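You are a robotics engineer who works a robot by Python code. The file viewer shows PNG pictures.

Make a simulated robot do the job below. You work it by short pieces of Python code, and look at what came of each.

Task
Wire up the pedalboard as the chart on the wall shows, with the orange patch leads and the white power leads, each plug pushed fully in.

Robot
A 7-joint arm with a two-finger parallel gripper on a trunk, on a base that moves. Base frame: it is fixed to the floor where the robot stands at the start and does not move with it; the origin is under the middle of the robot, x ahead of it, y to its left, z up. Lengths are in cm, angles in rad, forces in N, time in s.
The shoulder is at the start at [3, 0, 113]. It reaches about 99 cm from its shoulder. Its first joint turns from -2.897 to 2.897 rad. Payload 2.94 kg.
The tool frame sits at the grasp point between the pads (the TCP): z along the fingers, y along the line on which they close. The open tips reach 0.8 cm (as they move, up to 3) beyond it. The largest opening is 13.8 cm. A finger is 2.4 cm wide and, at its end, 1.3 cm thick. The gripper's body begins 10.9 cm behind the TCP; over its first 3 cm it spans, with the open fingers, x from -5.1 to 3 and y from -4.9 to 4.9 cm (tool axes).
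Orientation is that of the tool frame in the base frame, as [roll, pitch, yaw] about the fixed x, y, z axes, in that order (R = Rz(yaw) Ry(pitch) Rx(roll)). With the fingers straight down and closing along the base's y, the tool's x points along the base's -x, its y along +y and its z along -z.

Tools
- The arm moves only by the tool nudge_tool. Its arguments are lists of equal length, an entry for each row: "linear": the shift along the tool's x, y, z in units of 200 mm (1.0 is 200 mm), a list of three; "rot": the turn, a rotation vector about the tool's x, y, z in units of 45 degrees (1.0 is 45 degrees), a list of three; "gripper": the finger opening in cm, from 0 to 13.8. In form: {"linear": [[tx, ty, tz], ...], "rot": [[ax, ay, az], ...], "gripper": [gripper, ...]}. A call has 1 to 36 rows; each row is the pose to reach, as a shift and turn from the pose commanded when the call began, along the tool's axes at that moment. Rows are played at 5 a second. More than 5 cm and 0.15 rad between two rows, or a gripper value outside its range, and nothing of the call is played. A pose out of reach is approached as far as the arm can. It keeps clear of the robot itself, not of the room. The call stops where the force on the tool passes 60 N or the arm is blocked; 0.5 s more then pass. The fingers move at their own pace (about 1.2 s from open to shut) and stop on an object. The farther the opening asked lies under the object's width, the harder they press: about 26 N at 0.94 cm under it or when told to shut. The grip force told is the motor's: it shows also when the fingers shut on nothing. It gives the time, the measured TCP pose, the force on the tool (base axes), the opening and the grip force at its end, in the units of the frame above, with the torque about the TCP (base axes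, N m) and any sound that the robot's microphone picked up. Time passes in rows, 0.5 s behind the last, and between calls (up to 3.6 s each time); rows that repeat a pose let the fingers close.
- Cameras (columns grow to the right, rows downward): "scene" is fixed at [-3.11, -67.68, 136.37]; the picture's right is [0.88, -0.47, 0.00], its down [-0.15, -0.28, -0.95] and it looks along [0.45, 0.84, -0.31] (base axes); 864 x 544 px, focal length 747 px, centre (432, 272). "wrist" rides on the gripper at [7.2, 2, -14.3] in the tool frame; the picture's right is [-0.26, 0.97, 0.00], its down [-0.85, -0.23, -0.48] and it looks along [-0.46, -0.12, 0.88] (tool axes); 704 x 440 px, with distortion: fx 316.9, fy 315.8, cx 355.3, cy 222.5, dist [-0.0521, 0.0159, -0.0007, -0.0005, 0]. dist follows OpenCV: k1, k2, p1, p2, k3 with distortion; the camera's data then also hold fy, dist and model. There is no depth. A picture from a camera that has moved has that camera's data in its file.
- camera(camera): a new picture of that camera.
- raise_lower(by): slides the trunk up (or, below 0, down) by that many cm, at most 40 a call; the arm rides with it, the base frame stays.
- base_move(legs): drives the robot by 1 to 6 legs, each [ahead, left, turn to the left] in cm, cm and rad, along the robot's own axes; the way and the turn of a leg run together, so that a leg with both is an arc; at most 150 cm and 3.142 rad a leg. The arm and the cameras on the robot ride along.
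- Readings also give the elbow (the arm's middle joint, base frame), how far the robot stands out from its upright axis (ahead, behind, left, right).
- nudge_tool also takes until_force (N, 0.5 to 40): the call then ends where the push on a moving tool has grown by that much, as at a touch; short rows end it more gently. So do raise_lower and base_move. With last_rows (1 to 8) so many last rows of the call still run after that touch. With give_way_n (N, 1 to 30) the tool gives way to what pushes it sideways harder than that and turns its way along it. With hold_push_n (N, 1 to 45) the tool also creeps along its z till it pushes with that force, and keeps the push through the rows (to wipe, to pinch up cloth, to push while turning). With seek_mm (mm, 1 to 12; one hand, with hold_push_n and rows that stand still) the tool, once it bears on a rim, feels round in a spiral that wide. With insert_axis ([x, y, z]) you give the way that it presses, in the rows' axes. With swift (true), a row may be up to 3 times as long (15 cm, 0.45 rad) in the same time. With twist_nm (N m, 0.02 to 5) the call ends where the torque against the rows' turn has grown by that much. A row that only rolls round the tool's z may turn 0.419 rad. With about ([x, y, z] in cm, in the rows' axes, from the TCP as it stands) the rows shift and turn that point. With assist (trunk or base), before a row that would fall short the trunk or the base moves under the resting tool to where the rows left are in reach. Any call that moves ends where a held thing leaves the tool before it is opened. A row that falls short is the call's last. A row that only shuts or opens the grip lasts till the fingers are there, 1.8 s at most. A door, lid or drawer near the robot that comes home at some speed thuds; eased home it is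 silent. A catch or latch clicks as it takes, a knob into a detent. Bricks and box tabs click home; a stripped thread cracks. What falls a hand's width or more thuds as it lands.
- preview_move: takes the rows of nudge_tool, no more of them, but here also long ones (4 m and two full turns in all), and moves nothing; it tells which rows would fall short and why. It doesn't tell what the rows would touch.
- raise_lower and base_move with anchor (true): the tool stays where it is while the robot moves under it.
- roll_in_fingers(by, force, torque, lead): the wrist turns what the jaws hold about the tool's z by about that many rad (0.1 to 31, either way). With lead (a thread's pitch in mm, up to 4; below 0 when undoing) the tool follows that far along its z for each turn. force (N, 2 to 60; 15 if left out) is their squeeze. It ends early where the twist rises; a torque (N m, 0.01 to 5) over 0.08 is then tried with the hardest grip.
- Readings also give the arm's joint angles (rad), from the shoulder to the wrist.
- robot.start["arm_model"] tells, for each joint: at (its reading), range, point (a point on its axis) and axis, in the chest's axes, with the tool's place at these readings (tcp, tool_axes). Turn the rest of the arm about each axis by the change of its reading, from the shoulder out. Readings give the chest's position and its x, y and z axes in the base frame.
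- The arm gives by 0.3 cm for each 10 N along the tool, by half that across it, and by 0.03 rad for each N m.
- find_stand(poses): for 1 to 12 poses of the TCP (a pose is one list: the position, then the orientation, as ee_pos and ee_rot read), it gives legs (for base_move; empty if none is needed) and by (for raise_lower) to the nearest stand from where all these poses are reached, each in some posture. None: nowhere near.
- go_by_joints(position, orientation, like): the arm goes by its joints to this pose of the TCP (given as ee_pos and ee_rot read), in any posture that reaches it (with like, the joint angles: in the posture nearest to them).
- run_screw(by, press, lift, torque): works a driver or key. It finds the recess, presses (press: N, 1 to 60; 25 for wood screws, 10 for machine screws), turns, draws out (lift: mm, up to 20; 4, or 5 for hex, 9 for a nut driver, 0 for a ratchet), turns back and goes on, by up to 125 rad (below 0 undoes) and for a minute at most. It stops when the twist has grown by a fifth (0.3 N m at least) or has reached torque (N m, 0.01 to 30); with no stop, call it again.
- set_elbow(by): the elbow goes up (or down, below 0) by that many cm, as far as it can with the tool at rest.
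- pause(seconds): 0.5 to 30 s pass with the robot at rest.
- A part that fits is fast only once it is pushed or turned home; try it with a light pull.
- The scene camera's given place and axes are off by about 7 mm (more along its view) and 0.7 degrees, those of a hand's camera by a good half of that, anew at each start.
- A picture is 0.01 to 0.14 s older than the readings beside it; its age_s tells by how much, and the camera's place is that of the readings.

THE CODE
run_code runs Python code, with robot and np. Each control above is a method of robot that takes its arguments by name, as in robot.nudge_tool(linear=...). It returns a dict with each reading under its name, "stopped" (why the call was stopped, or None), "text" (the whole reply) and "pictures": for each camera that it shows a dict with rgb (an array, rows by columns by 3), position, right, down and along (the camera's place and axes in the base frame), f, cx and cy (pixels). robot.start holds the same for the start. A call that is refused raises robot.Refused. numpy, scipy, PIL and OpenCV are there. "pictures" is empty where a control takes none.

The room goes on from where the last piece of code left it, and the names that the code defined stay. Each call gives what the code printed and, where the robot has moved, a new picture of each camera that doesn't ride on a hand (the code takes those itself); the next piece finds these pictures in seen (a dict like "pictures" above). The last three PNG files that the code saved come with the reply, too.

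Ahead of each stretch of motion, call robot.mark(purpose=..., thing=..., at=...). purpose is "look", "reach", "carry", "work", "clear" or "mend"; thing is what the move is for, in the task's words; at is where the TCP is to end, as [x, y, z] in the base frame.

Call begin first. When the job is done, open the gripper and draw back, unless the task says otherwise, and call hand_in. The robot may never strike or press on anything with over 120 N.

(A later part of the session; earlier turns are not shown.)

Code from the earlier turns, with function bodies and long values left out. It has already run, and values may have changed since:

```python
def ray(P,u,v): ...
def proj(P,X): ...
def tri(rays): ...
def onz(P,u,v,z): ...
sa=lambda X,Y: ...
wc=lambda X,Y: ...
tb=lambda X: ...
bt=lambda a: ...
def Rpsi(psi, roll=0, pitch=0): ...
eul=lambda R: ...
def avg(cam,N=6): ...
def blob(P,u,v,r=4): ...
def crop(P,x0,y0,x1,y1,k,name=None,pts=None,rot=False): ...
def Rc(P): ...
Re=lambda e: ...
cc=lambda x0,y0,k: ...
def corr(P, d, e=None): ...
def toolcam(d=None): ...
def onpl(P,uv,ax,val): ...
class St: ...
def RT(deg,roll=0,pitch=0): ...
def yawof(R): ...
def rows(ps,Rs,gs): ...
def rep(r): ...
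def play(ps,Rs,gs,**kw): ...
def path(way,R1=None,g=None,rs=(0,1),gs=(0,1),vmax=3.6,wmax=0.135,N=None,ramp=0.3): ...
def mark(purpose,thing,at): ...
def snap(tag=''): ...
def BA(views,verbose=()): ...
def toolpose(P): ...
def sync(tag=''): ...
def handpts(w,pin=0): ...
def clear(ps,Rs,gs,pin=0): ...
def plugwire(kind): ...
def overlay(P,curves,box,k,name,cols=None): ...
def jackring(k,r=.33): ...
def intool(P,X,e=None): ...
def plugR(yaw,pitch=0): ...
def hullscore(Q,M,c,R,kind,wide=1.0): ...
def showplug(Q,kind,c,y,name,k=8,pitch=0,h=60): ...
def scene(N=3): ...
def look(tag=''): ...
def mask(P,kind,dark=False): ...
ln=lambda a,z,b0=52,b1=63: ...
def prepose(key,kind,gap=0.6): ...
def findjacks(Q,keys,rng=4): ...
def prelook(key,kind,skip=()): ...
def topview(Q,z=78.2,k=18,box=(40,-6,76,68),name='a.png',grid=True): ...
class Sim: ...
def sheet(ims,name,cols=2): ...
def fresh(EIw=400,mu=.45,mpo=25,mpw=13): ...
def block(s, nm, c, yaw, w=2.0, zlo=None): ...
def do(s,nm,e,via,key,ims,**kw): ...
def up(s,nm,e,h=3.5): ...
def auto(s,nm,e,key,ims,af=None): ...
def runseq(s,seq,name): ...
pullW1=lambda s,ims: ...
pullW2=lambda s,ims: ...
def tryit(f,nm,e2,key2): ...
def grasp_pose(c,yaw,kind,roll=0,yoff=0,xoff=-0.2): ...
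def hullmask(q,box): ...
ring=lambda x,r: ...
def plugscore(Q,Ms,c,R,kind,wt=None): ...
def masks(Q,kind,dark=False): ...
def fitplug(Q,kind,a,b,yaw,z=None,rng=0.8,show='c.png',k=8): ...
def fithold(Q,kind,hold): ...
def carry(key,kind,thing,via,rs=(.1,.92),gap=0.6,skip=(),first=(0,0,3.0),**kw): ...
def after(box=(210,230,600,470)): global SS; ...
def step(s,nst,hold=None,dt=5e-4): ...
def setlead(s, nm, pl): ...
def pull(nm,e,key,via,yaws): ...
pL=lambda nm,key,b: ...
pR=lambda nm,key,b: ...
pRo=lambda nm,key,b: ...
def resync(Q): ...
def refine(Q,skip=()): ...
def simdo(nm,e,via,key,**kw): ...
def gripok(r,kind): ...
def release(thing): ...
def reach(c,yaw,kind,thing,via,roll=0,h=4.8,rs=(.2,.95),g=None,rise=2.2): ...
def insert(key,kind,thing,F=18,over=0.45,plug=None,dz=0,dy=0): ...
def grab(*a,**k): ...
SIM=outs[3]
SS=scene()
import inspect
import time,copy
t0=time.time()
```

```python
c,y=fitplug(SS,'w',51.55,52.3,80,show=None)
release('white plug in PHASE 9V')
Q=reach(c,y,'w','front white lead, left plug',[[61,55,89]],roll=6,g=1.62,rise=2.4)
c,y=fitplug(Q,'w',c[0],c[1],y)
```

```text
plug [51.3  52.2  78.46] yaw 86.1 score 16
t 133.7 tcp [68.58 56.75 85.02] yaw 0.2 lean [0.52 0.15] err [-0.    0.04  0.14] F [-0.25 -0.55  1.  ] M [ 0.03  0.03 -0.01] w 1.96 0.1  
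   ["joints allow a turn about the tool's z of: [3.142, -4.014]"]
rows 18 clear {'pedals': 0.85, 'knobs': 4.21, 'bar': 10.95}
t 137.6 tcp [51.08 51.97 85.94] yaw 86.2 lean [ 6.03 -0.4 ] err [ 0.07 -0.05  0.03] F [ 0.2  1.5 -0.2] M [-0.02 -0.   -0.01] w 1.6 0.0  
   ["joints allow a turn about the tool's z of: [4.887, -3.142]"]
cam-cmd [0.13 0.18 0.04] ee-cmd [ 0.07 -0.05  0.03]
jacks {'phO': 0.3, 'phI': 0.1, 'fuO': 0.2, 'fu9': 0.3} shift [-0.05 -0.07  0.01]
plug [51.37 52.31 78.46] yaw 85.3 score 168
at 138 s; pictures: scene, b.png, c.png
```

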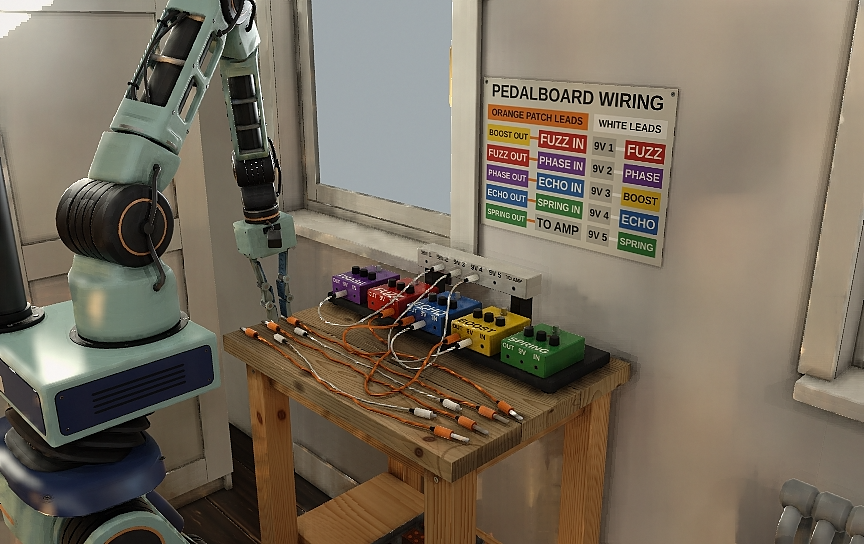

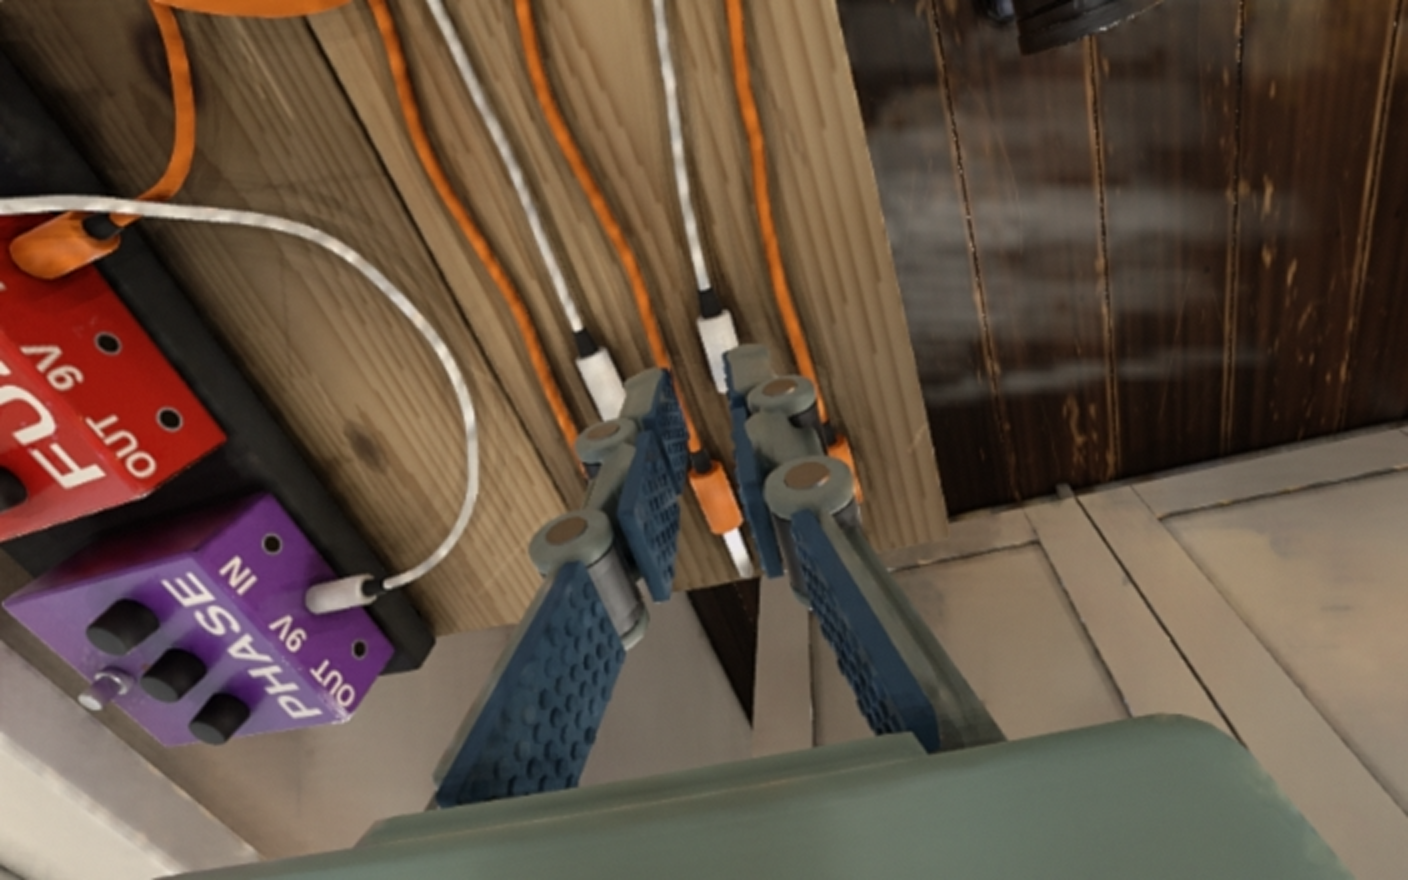

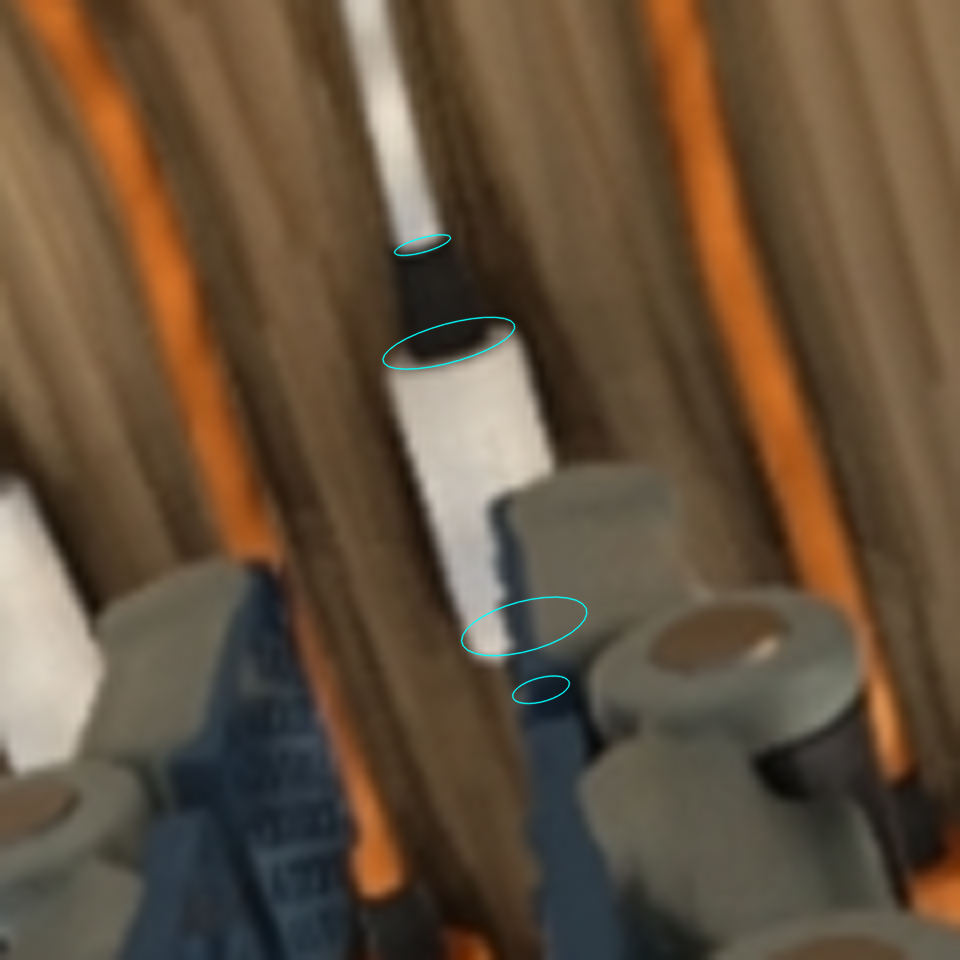

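```python
r=grab(c,y,'w','front white lead, left plug',roll=5,guard=8);print(gripok(r,'w'))
print(SIM.X[SIM.idx['wa']].round(1).tolist())
SIM.onscene(Q,(0,0,704,440),2,'c.png')
```

```text
rows 5 clear {'pedals': 16.66, 'knobs': 19.65, 'bar': 28.3}
t 140.8 tcp [51.19 52.25 81.03] yaw 85.2 lean [ 5.07 -0.2 ] err [ 0.07  0.12 -0.05] F [-0.38  0.52  3.2 ] M [0.01 0.02 0.01] w 1.22 25.9  
   ['mean force: [-0.31, 0.04, 1.1]', "joints allow a turn about the tool's z of: [4.887, -3.142]"]
hold [-0.2   0.    2.65]
True
[[70.9, 56.7, 82.1], [69.0, 56.7, 82.1], [67.2, 56.7, 82.1], [65.6, 56.6, 81.9], [64.2, 56.1, 81.5], [62.9, 55.3, 80.9], [61.9, 54.3, 80.3], [61.2, 53.0, 79.7], [60.8, 51.6, 79.2], [60.7, 50.1, 78.8], [60.9, 48.5, 78.7], [61.4, 47.0, 78.8], [62.1, 45.7, 79.1], [63.0, 44.5, 79.6], [63.9, 43.5, 80.3], [65.0, 42.6, 81.0], [66.1, 41.9, 81.9], [67.3, 41.3, 82.8], [68.5, 40.9, 83.6], [69.8, 40.5, 84.5], [71.0, 40.2, 85.4], [72.3, 39.9, 86.3], [73.6, 39.8, 87.2], [75.0, 39.6, 87.9], [76.4, 39.6, 88.6], [77.9, 39.5, 89.0], [79.4, 39.5, 89.2], [81.3, 39.5, 89.2], [83.1, 39.5, 89.2]]
code16:29: RuntimeWarning: invalid value encountered in cast
  q=((c-[x0,y0]+.5)*k-.5);cv2.polylines(im,[np.round(q*16).astype(np.int32)],False,(0,255,255) if cols is None else cols[i],1,cv2.LINE_AA,4)
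at 141 s; pictures: scene, a.png, c.png
```

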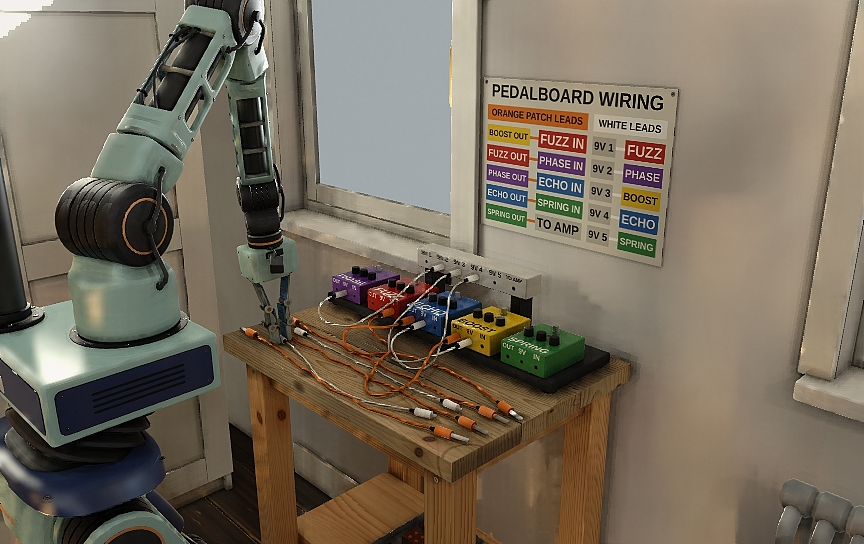

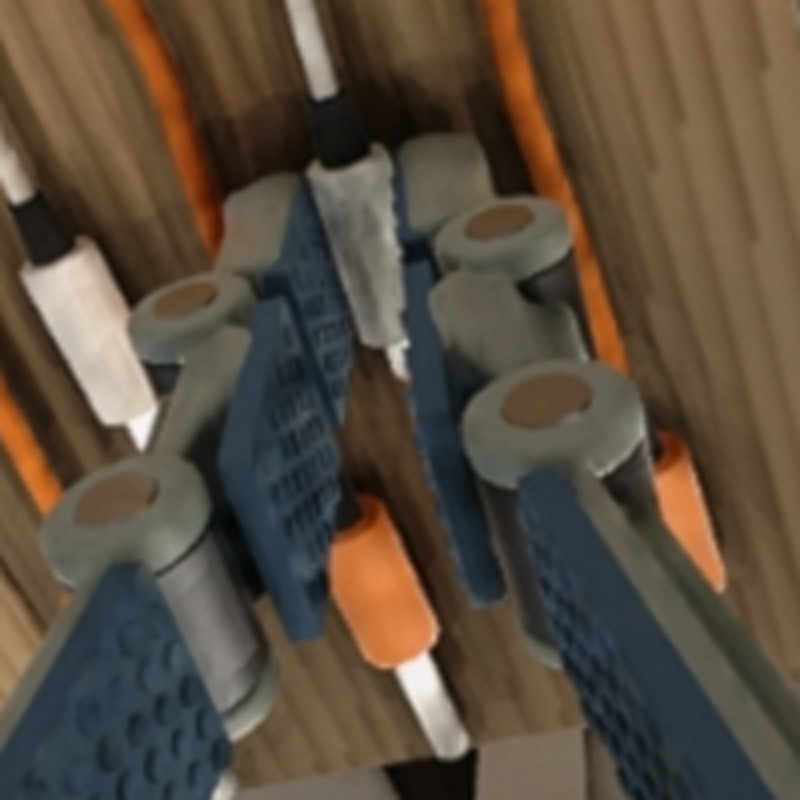

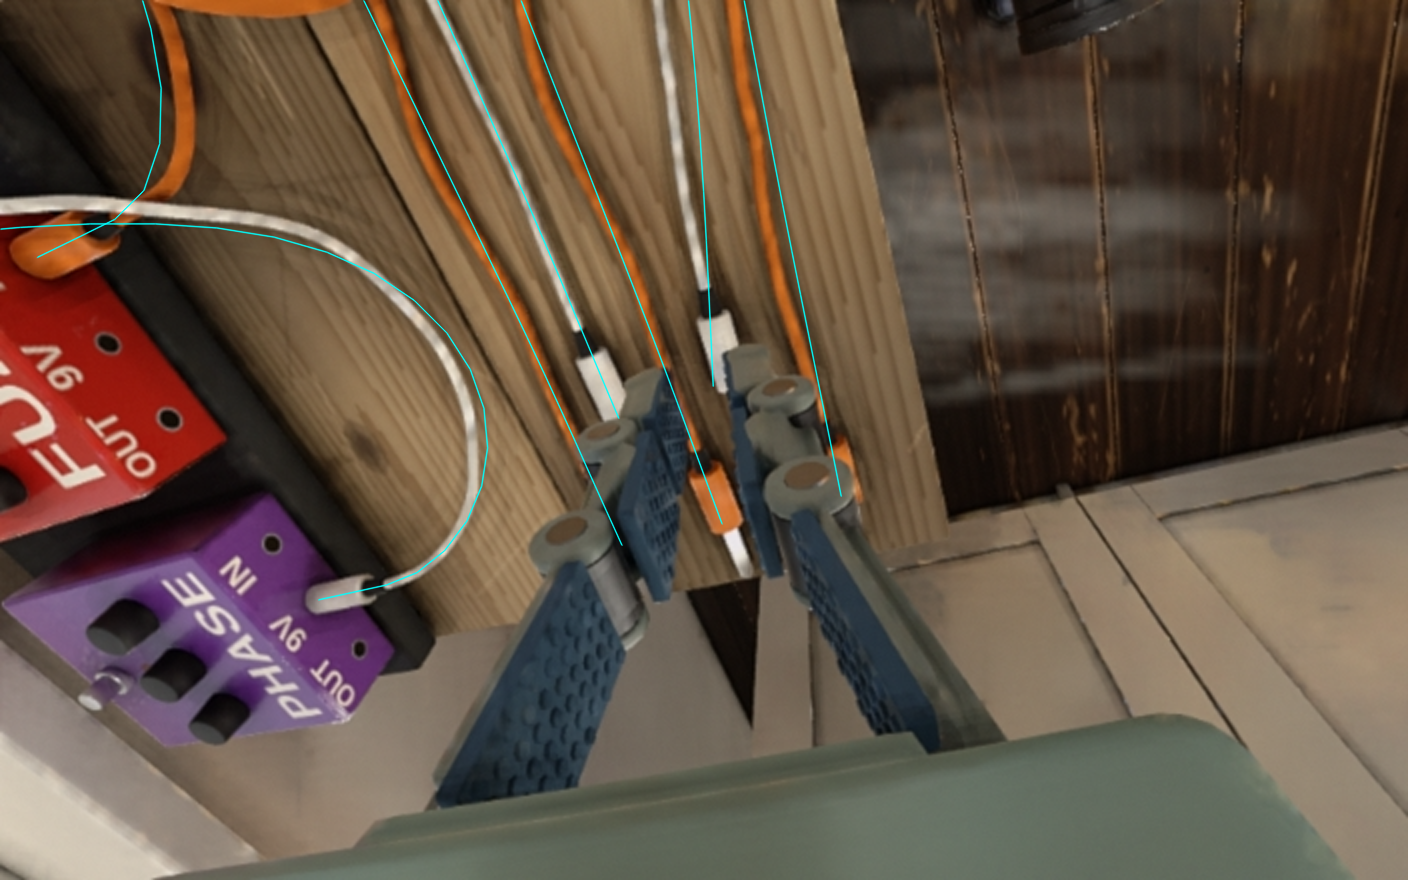

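```python
via=[[58,49.3,85],[65,45.5,84]]
Q=carry('fu9','w','white plug to FUZZ 9V',via,first=(0,0,3.0))
im=simdo('wd','L',[up(SIM,'wd','L')]+via,'fu9')
```

```text
rows 16 clear {'pedals': 0.43, 'knobs': 4.03, 'bar': 10.69}
t 144.3 tcp [67.59 44.49 84.56] yaw -0.0 lean [0.23 0.15] err [-0.13  0.   -0.15] F [ 0.17 -0.15  0.5 ] M [-0.03 -0.01 -0.03] w 1.22 26.1  
   ["joints allow a turn about the tool's z of: [3.491, -4.014]"]
cam-cmd [ 0.06  0.13 -0.07] ee-cmd [-0.13  0.   -0.15]
jacks {'phO': 0.1, 'phI': 0.1, 'ecI': 0.1} shift [-0.04 -0.01  0.01]
jack in tool [-3.19 -0.04  2.6 ] hold [-0.2   0.    2.65] seen [-0.03 -0.01  2.65]
wd L from [51.72 52.21 78.49] yaw 74 pitch 4 {'od': (-2.1, -0.3)} -> fu9 {} {} | other [50.15 13.05 78.49] yaw -83
at 144 s; pictures: scene, c.png, b.png
```

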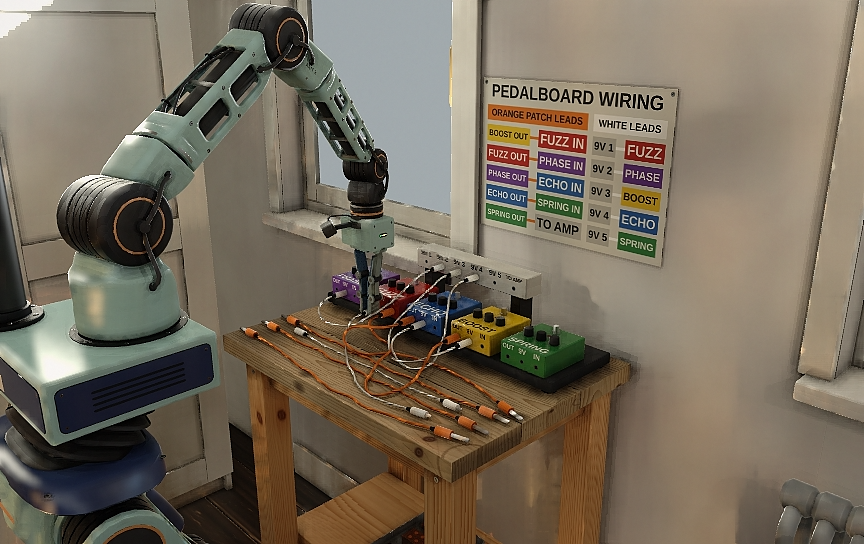

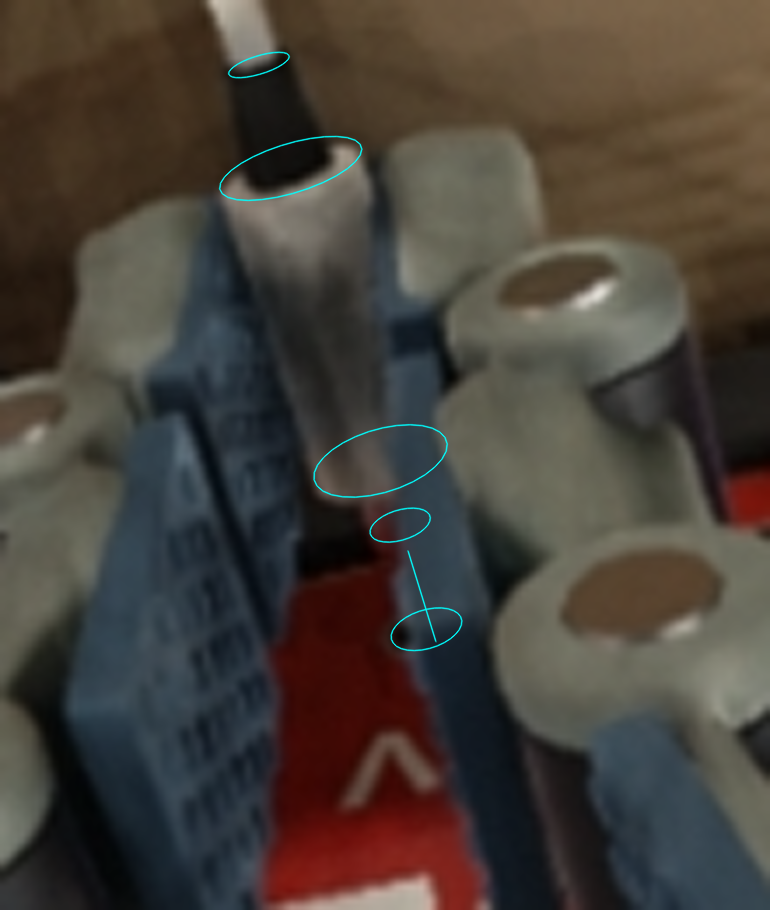

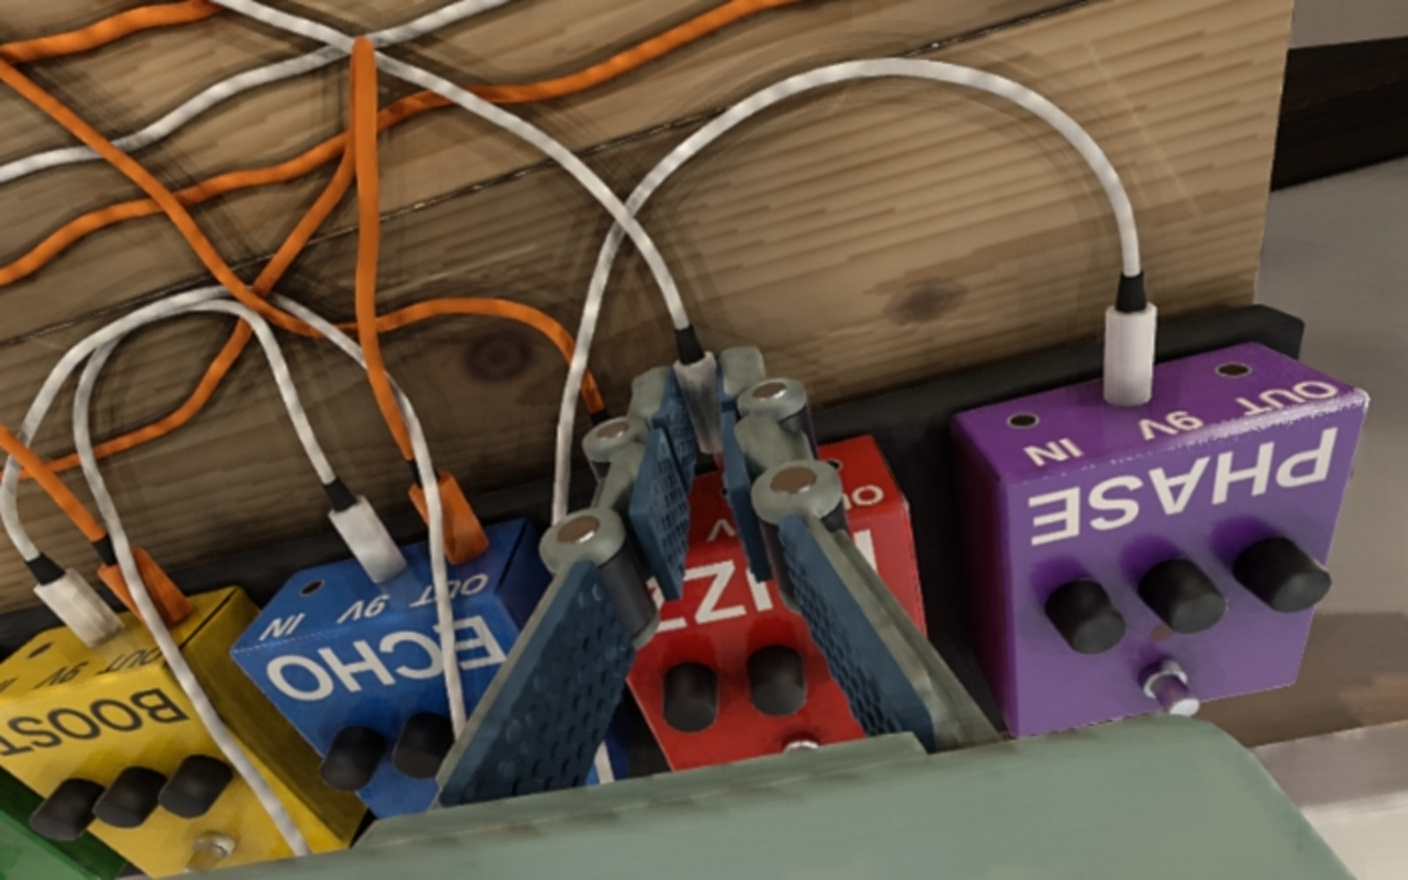

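```python
print(insert('fu9','w','white plug into FUZZ 9V')); after()
```

```text
travel 1.73 gap 0.78 side [-0.   -0.04  0.06]
t 145.8 tcp [69.49 44.47 84.7 ] yaw -0.0 lean [-0.8   0.03] err [-0.36 -0.02 -0.01] F [-7.67  0.75  1.2 ] M [0.02 0.17 0.01] w 1.22 26.3  
   ["joints allow a turn about the tool's z of: [3.316, -3.84]", 'heard: snap']
past home by 0.09
t 146.5 tcp [69.45 44.48 84.68] yaw 0.0 lean [-0.06  0.09] err [ 0.24 -0.01 -0.03] F [ 1.96 -1.57 -1.  ] M [ 0.02 -0.03  0.  ] w 1.22 26.2  
   ["joints allow a turn about the tool's z of: [3.316, -3.84]"]
True
at 147 s; pictures: scene, c.png, a.png, b.png
```

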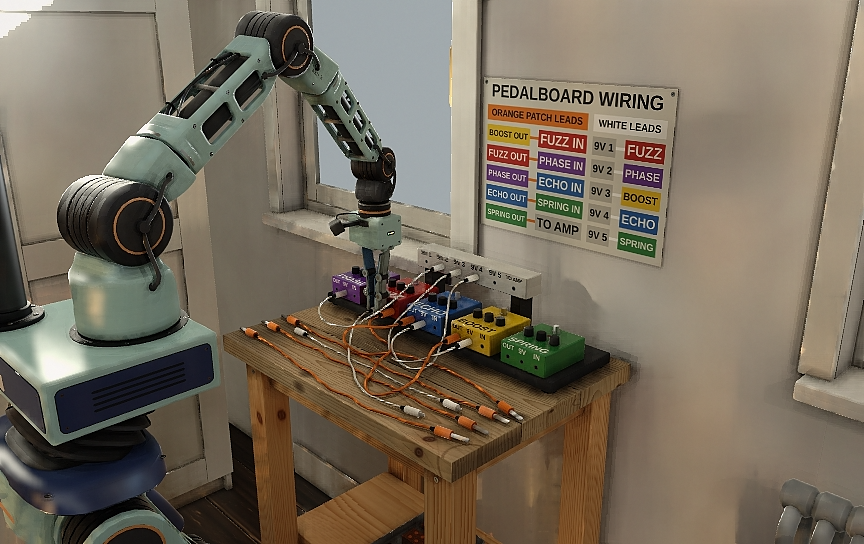

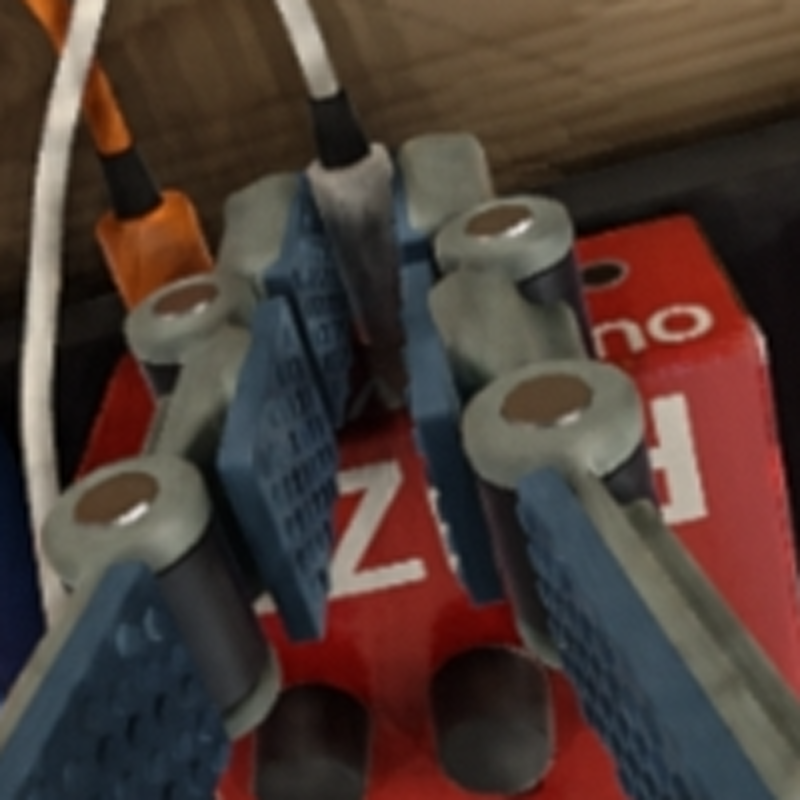

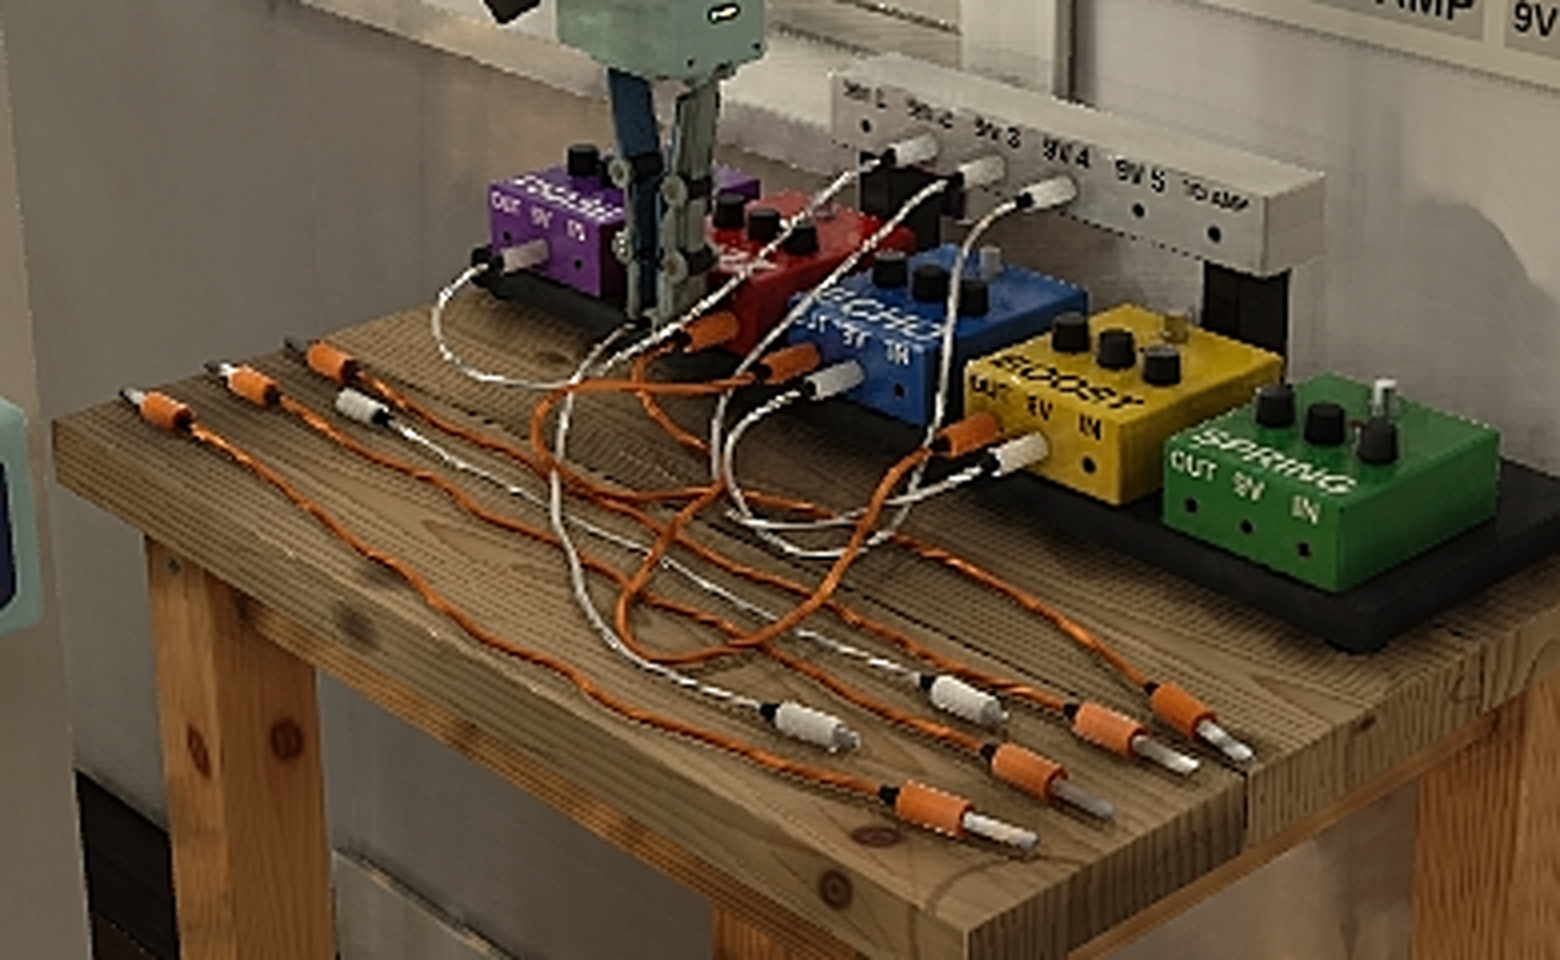

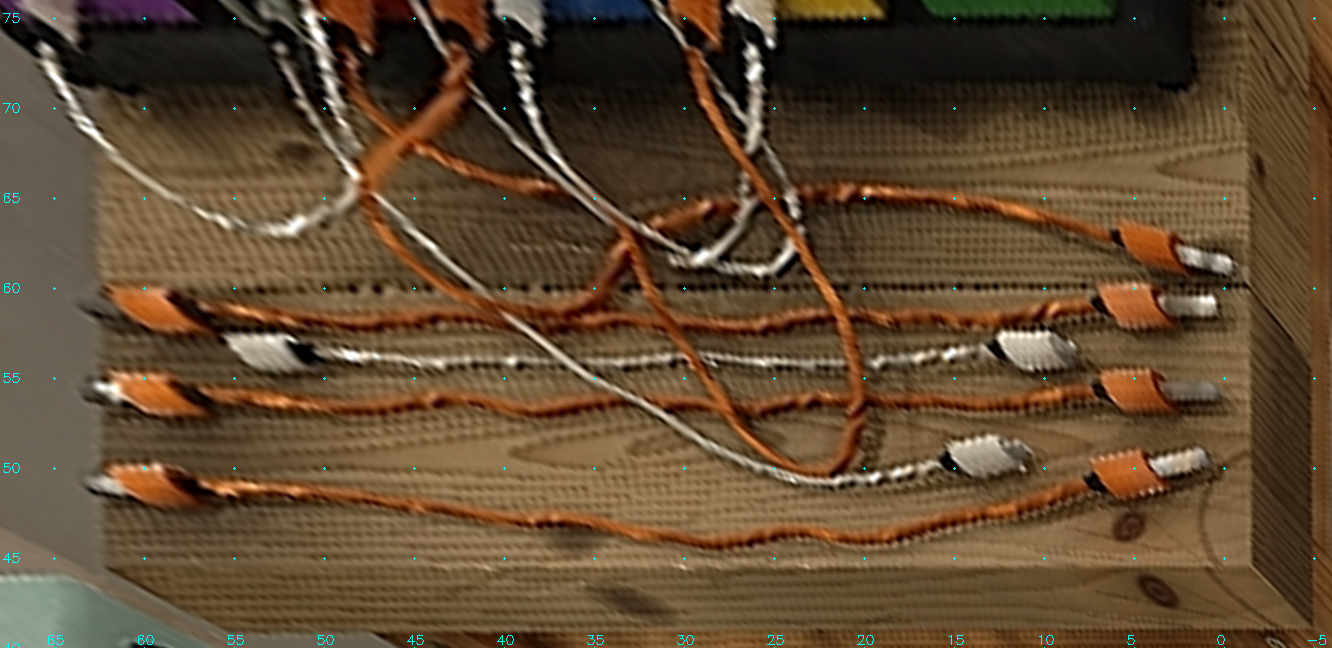

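```python
c,y=fitplug(SS,'w',50.4,12.9,-84,show=None)
release('white plug in FUZZ 9V')
Q=reach(c,y,'w','front white lead, right plug',[[64,42.5,90.6],[54,23,90.5]],roll=0,g=1.62,rise=2.6)
c,y=fitplug(Q,'w',c[0],c[1],y)
```

```text
plug [50.44 12.98 78.46] yaw -79.6 score 20
t 147.2 tcp [69.48 44.37 84.82] yaw 0.0 lean [-0.06  0.09] err [ 0.14 -0.05  0.11] F [-0.27 -0.24 -0.2 ] M [ 0.02 -0.01  0.01] w 1.89 0.1  
   ["joints allow a turn about the tool's z of: [3.316, -3.84]"]
rows 18 clear {'pedals': 0.17, 'knobs': 3.47, 'bar': 9.28}
t 151.2 tcp [50.27 13.13 85.71] yaw -80.0 lean [-0.15 -0.03] err [-0.13 -0.04 -0.06] F [-0.54 -0.47 -0.7 ] M [0.   0.01 0.  ] w 1.6 0.1  
   ["joints allow a turn about the tool's z of: [2.967, -4.887]"]
cam-cmd [-0.1   0.12  0.06] ee-cmd [-0.13 -0.04 -0.06]
jacks {'spO': 0.3, 'sp9': 0.1, 'spI': 0.2} shift [-0.01 -0.05 -0.  ]
plug [50.29 12.98 78.46] yaw -81.0 score 295
at 151 s; pictures: scene, b.png, c.png
```

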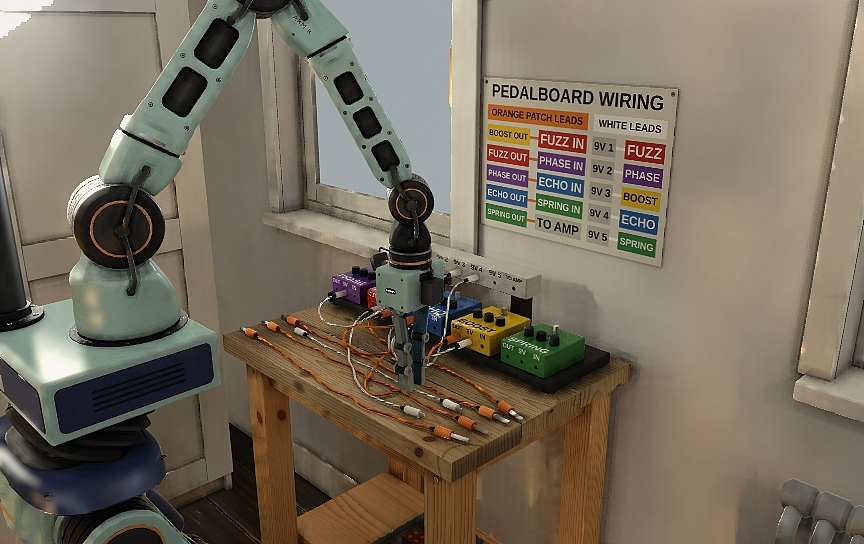

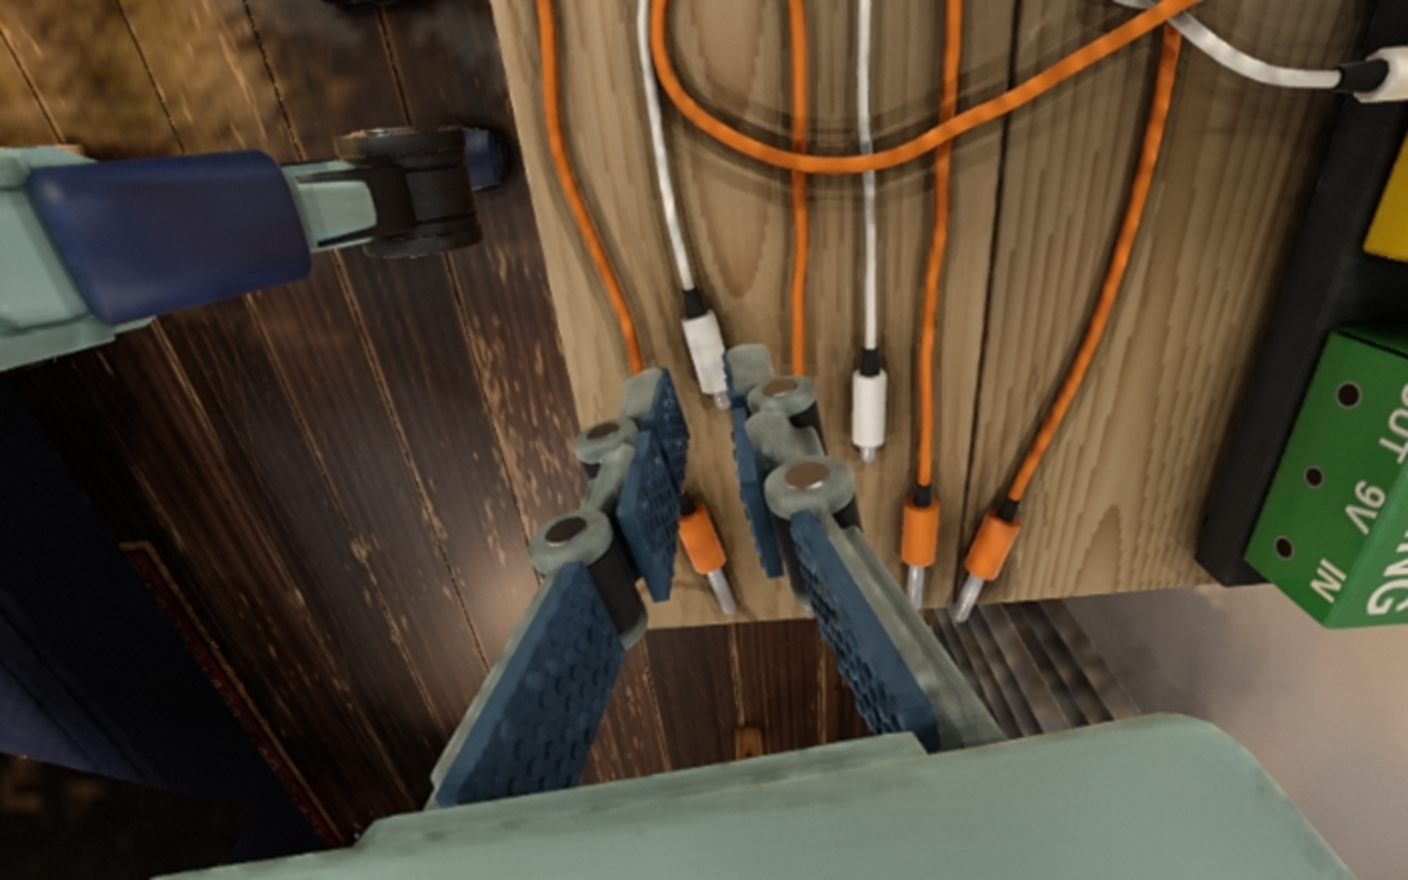

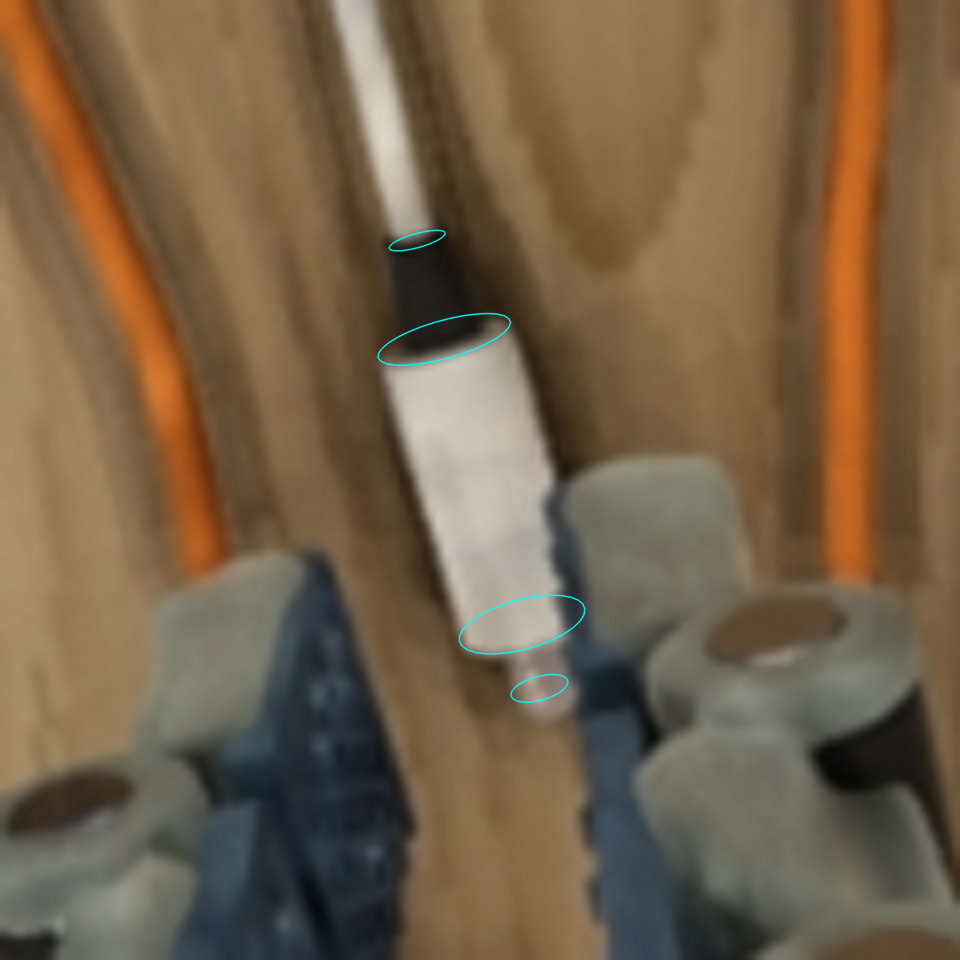

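```python
r=grab(c,y,'w','front white lead, right plug',xoff=-0.35,guard=8);print(gripok(r,'w'))
via=[[50.5,23,87],[56,36.5,90.5],[71,43.5,91.5]]
s=copy.deepcopy(SIM);ims=[];do(s,'wd','R',[up(s,'wd','R')+[-.5,0.5,0]]+via,'v1',ims);sheet(ims,'c.png',1)
```

```text
rows 5 clear {'pedals': 16.44, 'knobs': 19.11, 'bar': 28.45}
t 154.4 tcp [50.31 13.48 80.8 ] yaw -80.8 lean [-0.1   0.04] err [ 0.07  0.15 -0.17] F [-0.08  0.85  0.8 ] M [-0.    0.02 -0.05] w 1.18 25.8  
   ['mean force: [-0.19, 0.03, -0.08]', "joints allow a turn about the tool's z of: [2.967, -5.061]"]
hold [-0.35  0.    2.46]
True
wd R from [50.15 13.05 78.49] yaw -83 pitch 4 {'oe': (-2.5, -0.3)} -> v1 {} {} | other [69.47 44.49 82.06] yaw 0
at 154 s; pictures: scene, a.png, c.png
```

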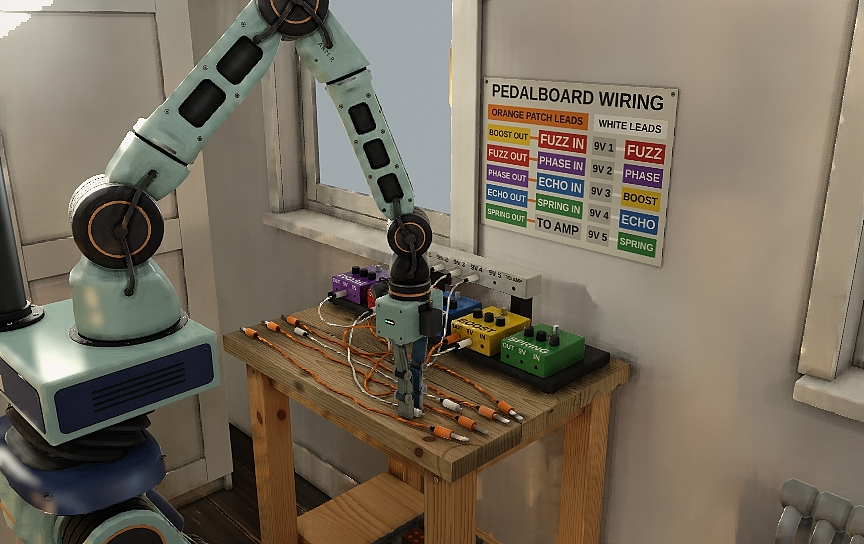

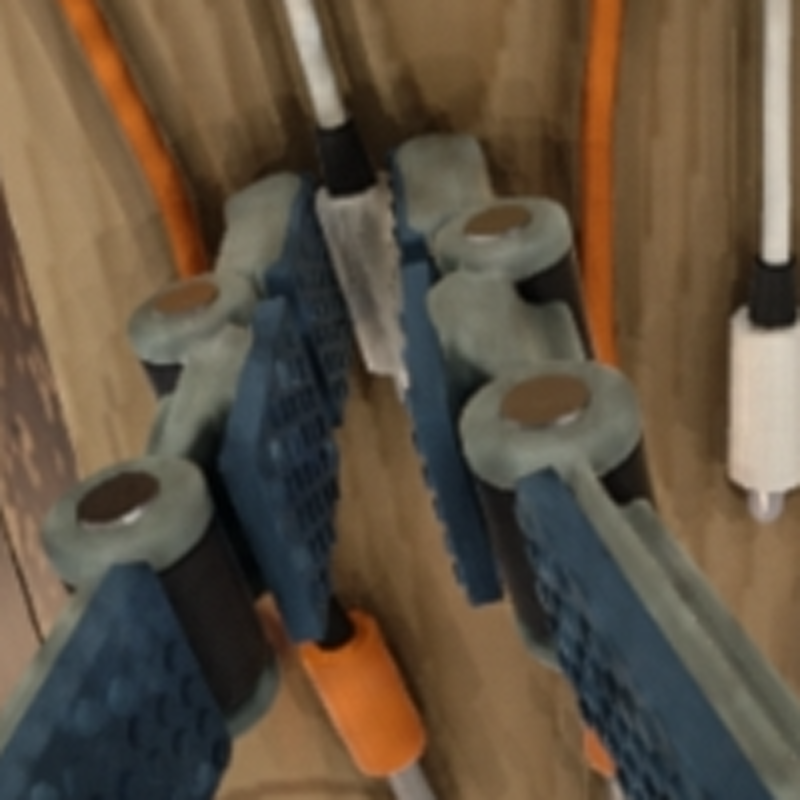

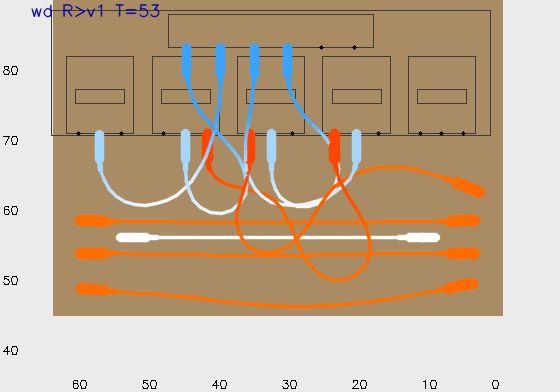

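```python
Q=carry('v1','w','white plug to 9V 1',via,first=(-0.5,0.5,3.3),rs=(.1,.8))
SIM=s
```

```text
rows 23 clear {'pedals': 3.68, 'knobs': 1.63, 'bar': 0.65}
t 159.5 tcp [79.75 44.37 91.67] yaw 0.3 lean [ 0.29 -0.15] err [-0.1   0.07 -0.01] F [ 0.75 -0.31  0.  ] M [-0.01  0.    0.03] w 1.18 25.8  
   ["joints allow a turn about the tool's z of: [2.967, -3.491]"]
cam-cmd [-0.24 -0.06  0.02] ee-cmd [-0.1   0.07 -0.01]
jacks {'v5': 0.2, 'amp': 0.2} shift [-0.   -0.01 -0.01]
jack in tool [-3.42  0.    2.47] hold [-0.35  0.    2.46] seen [-0.44  0.02  2.46]
at 159 s; pictures: scene, c.png, b.png
```

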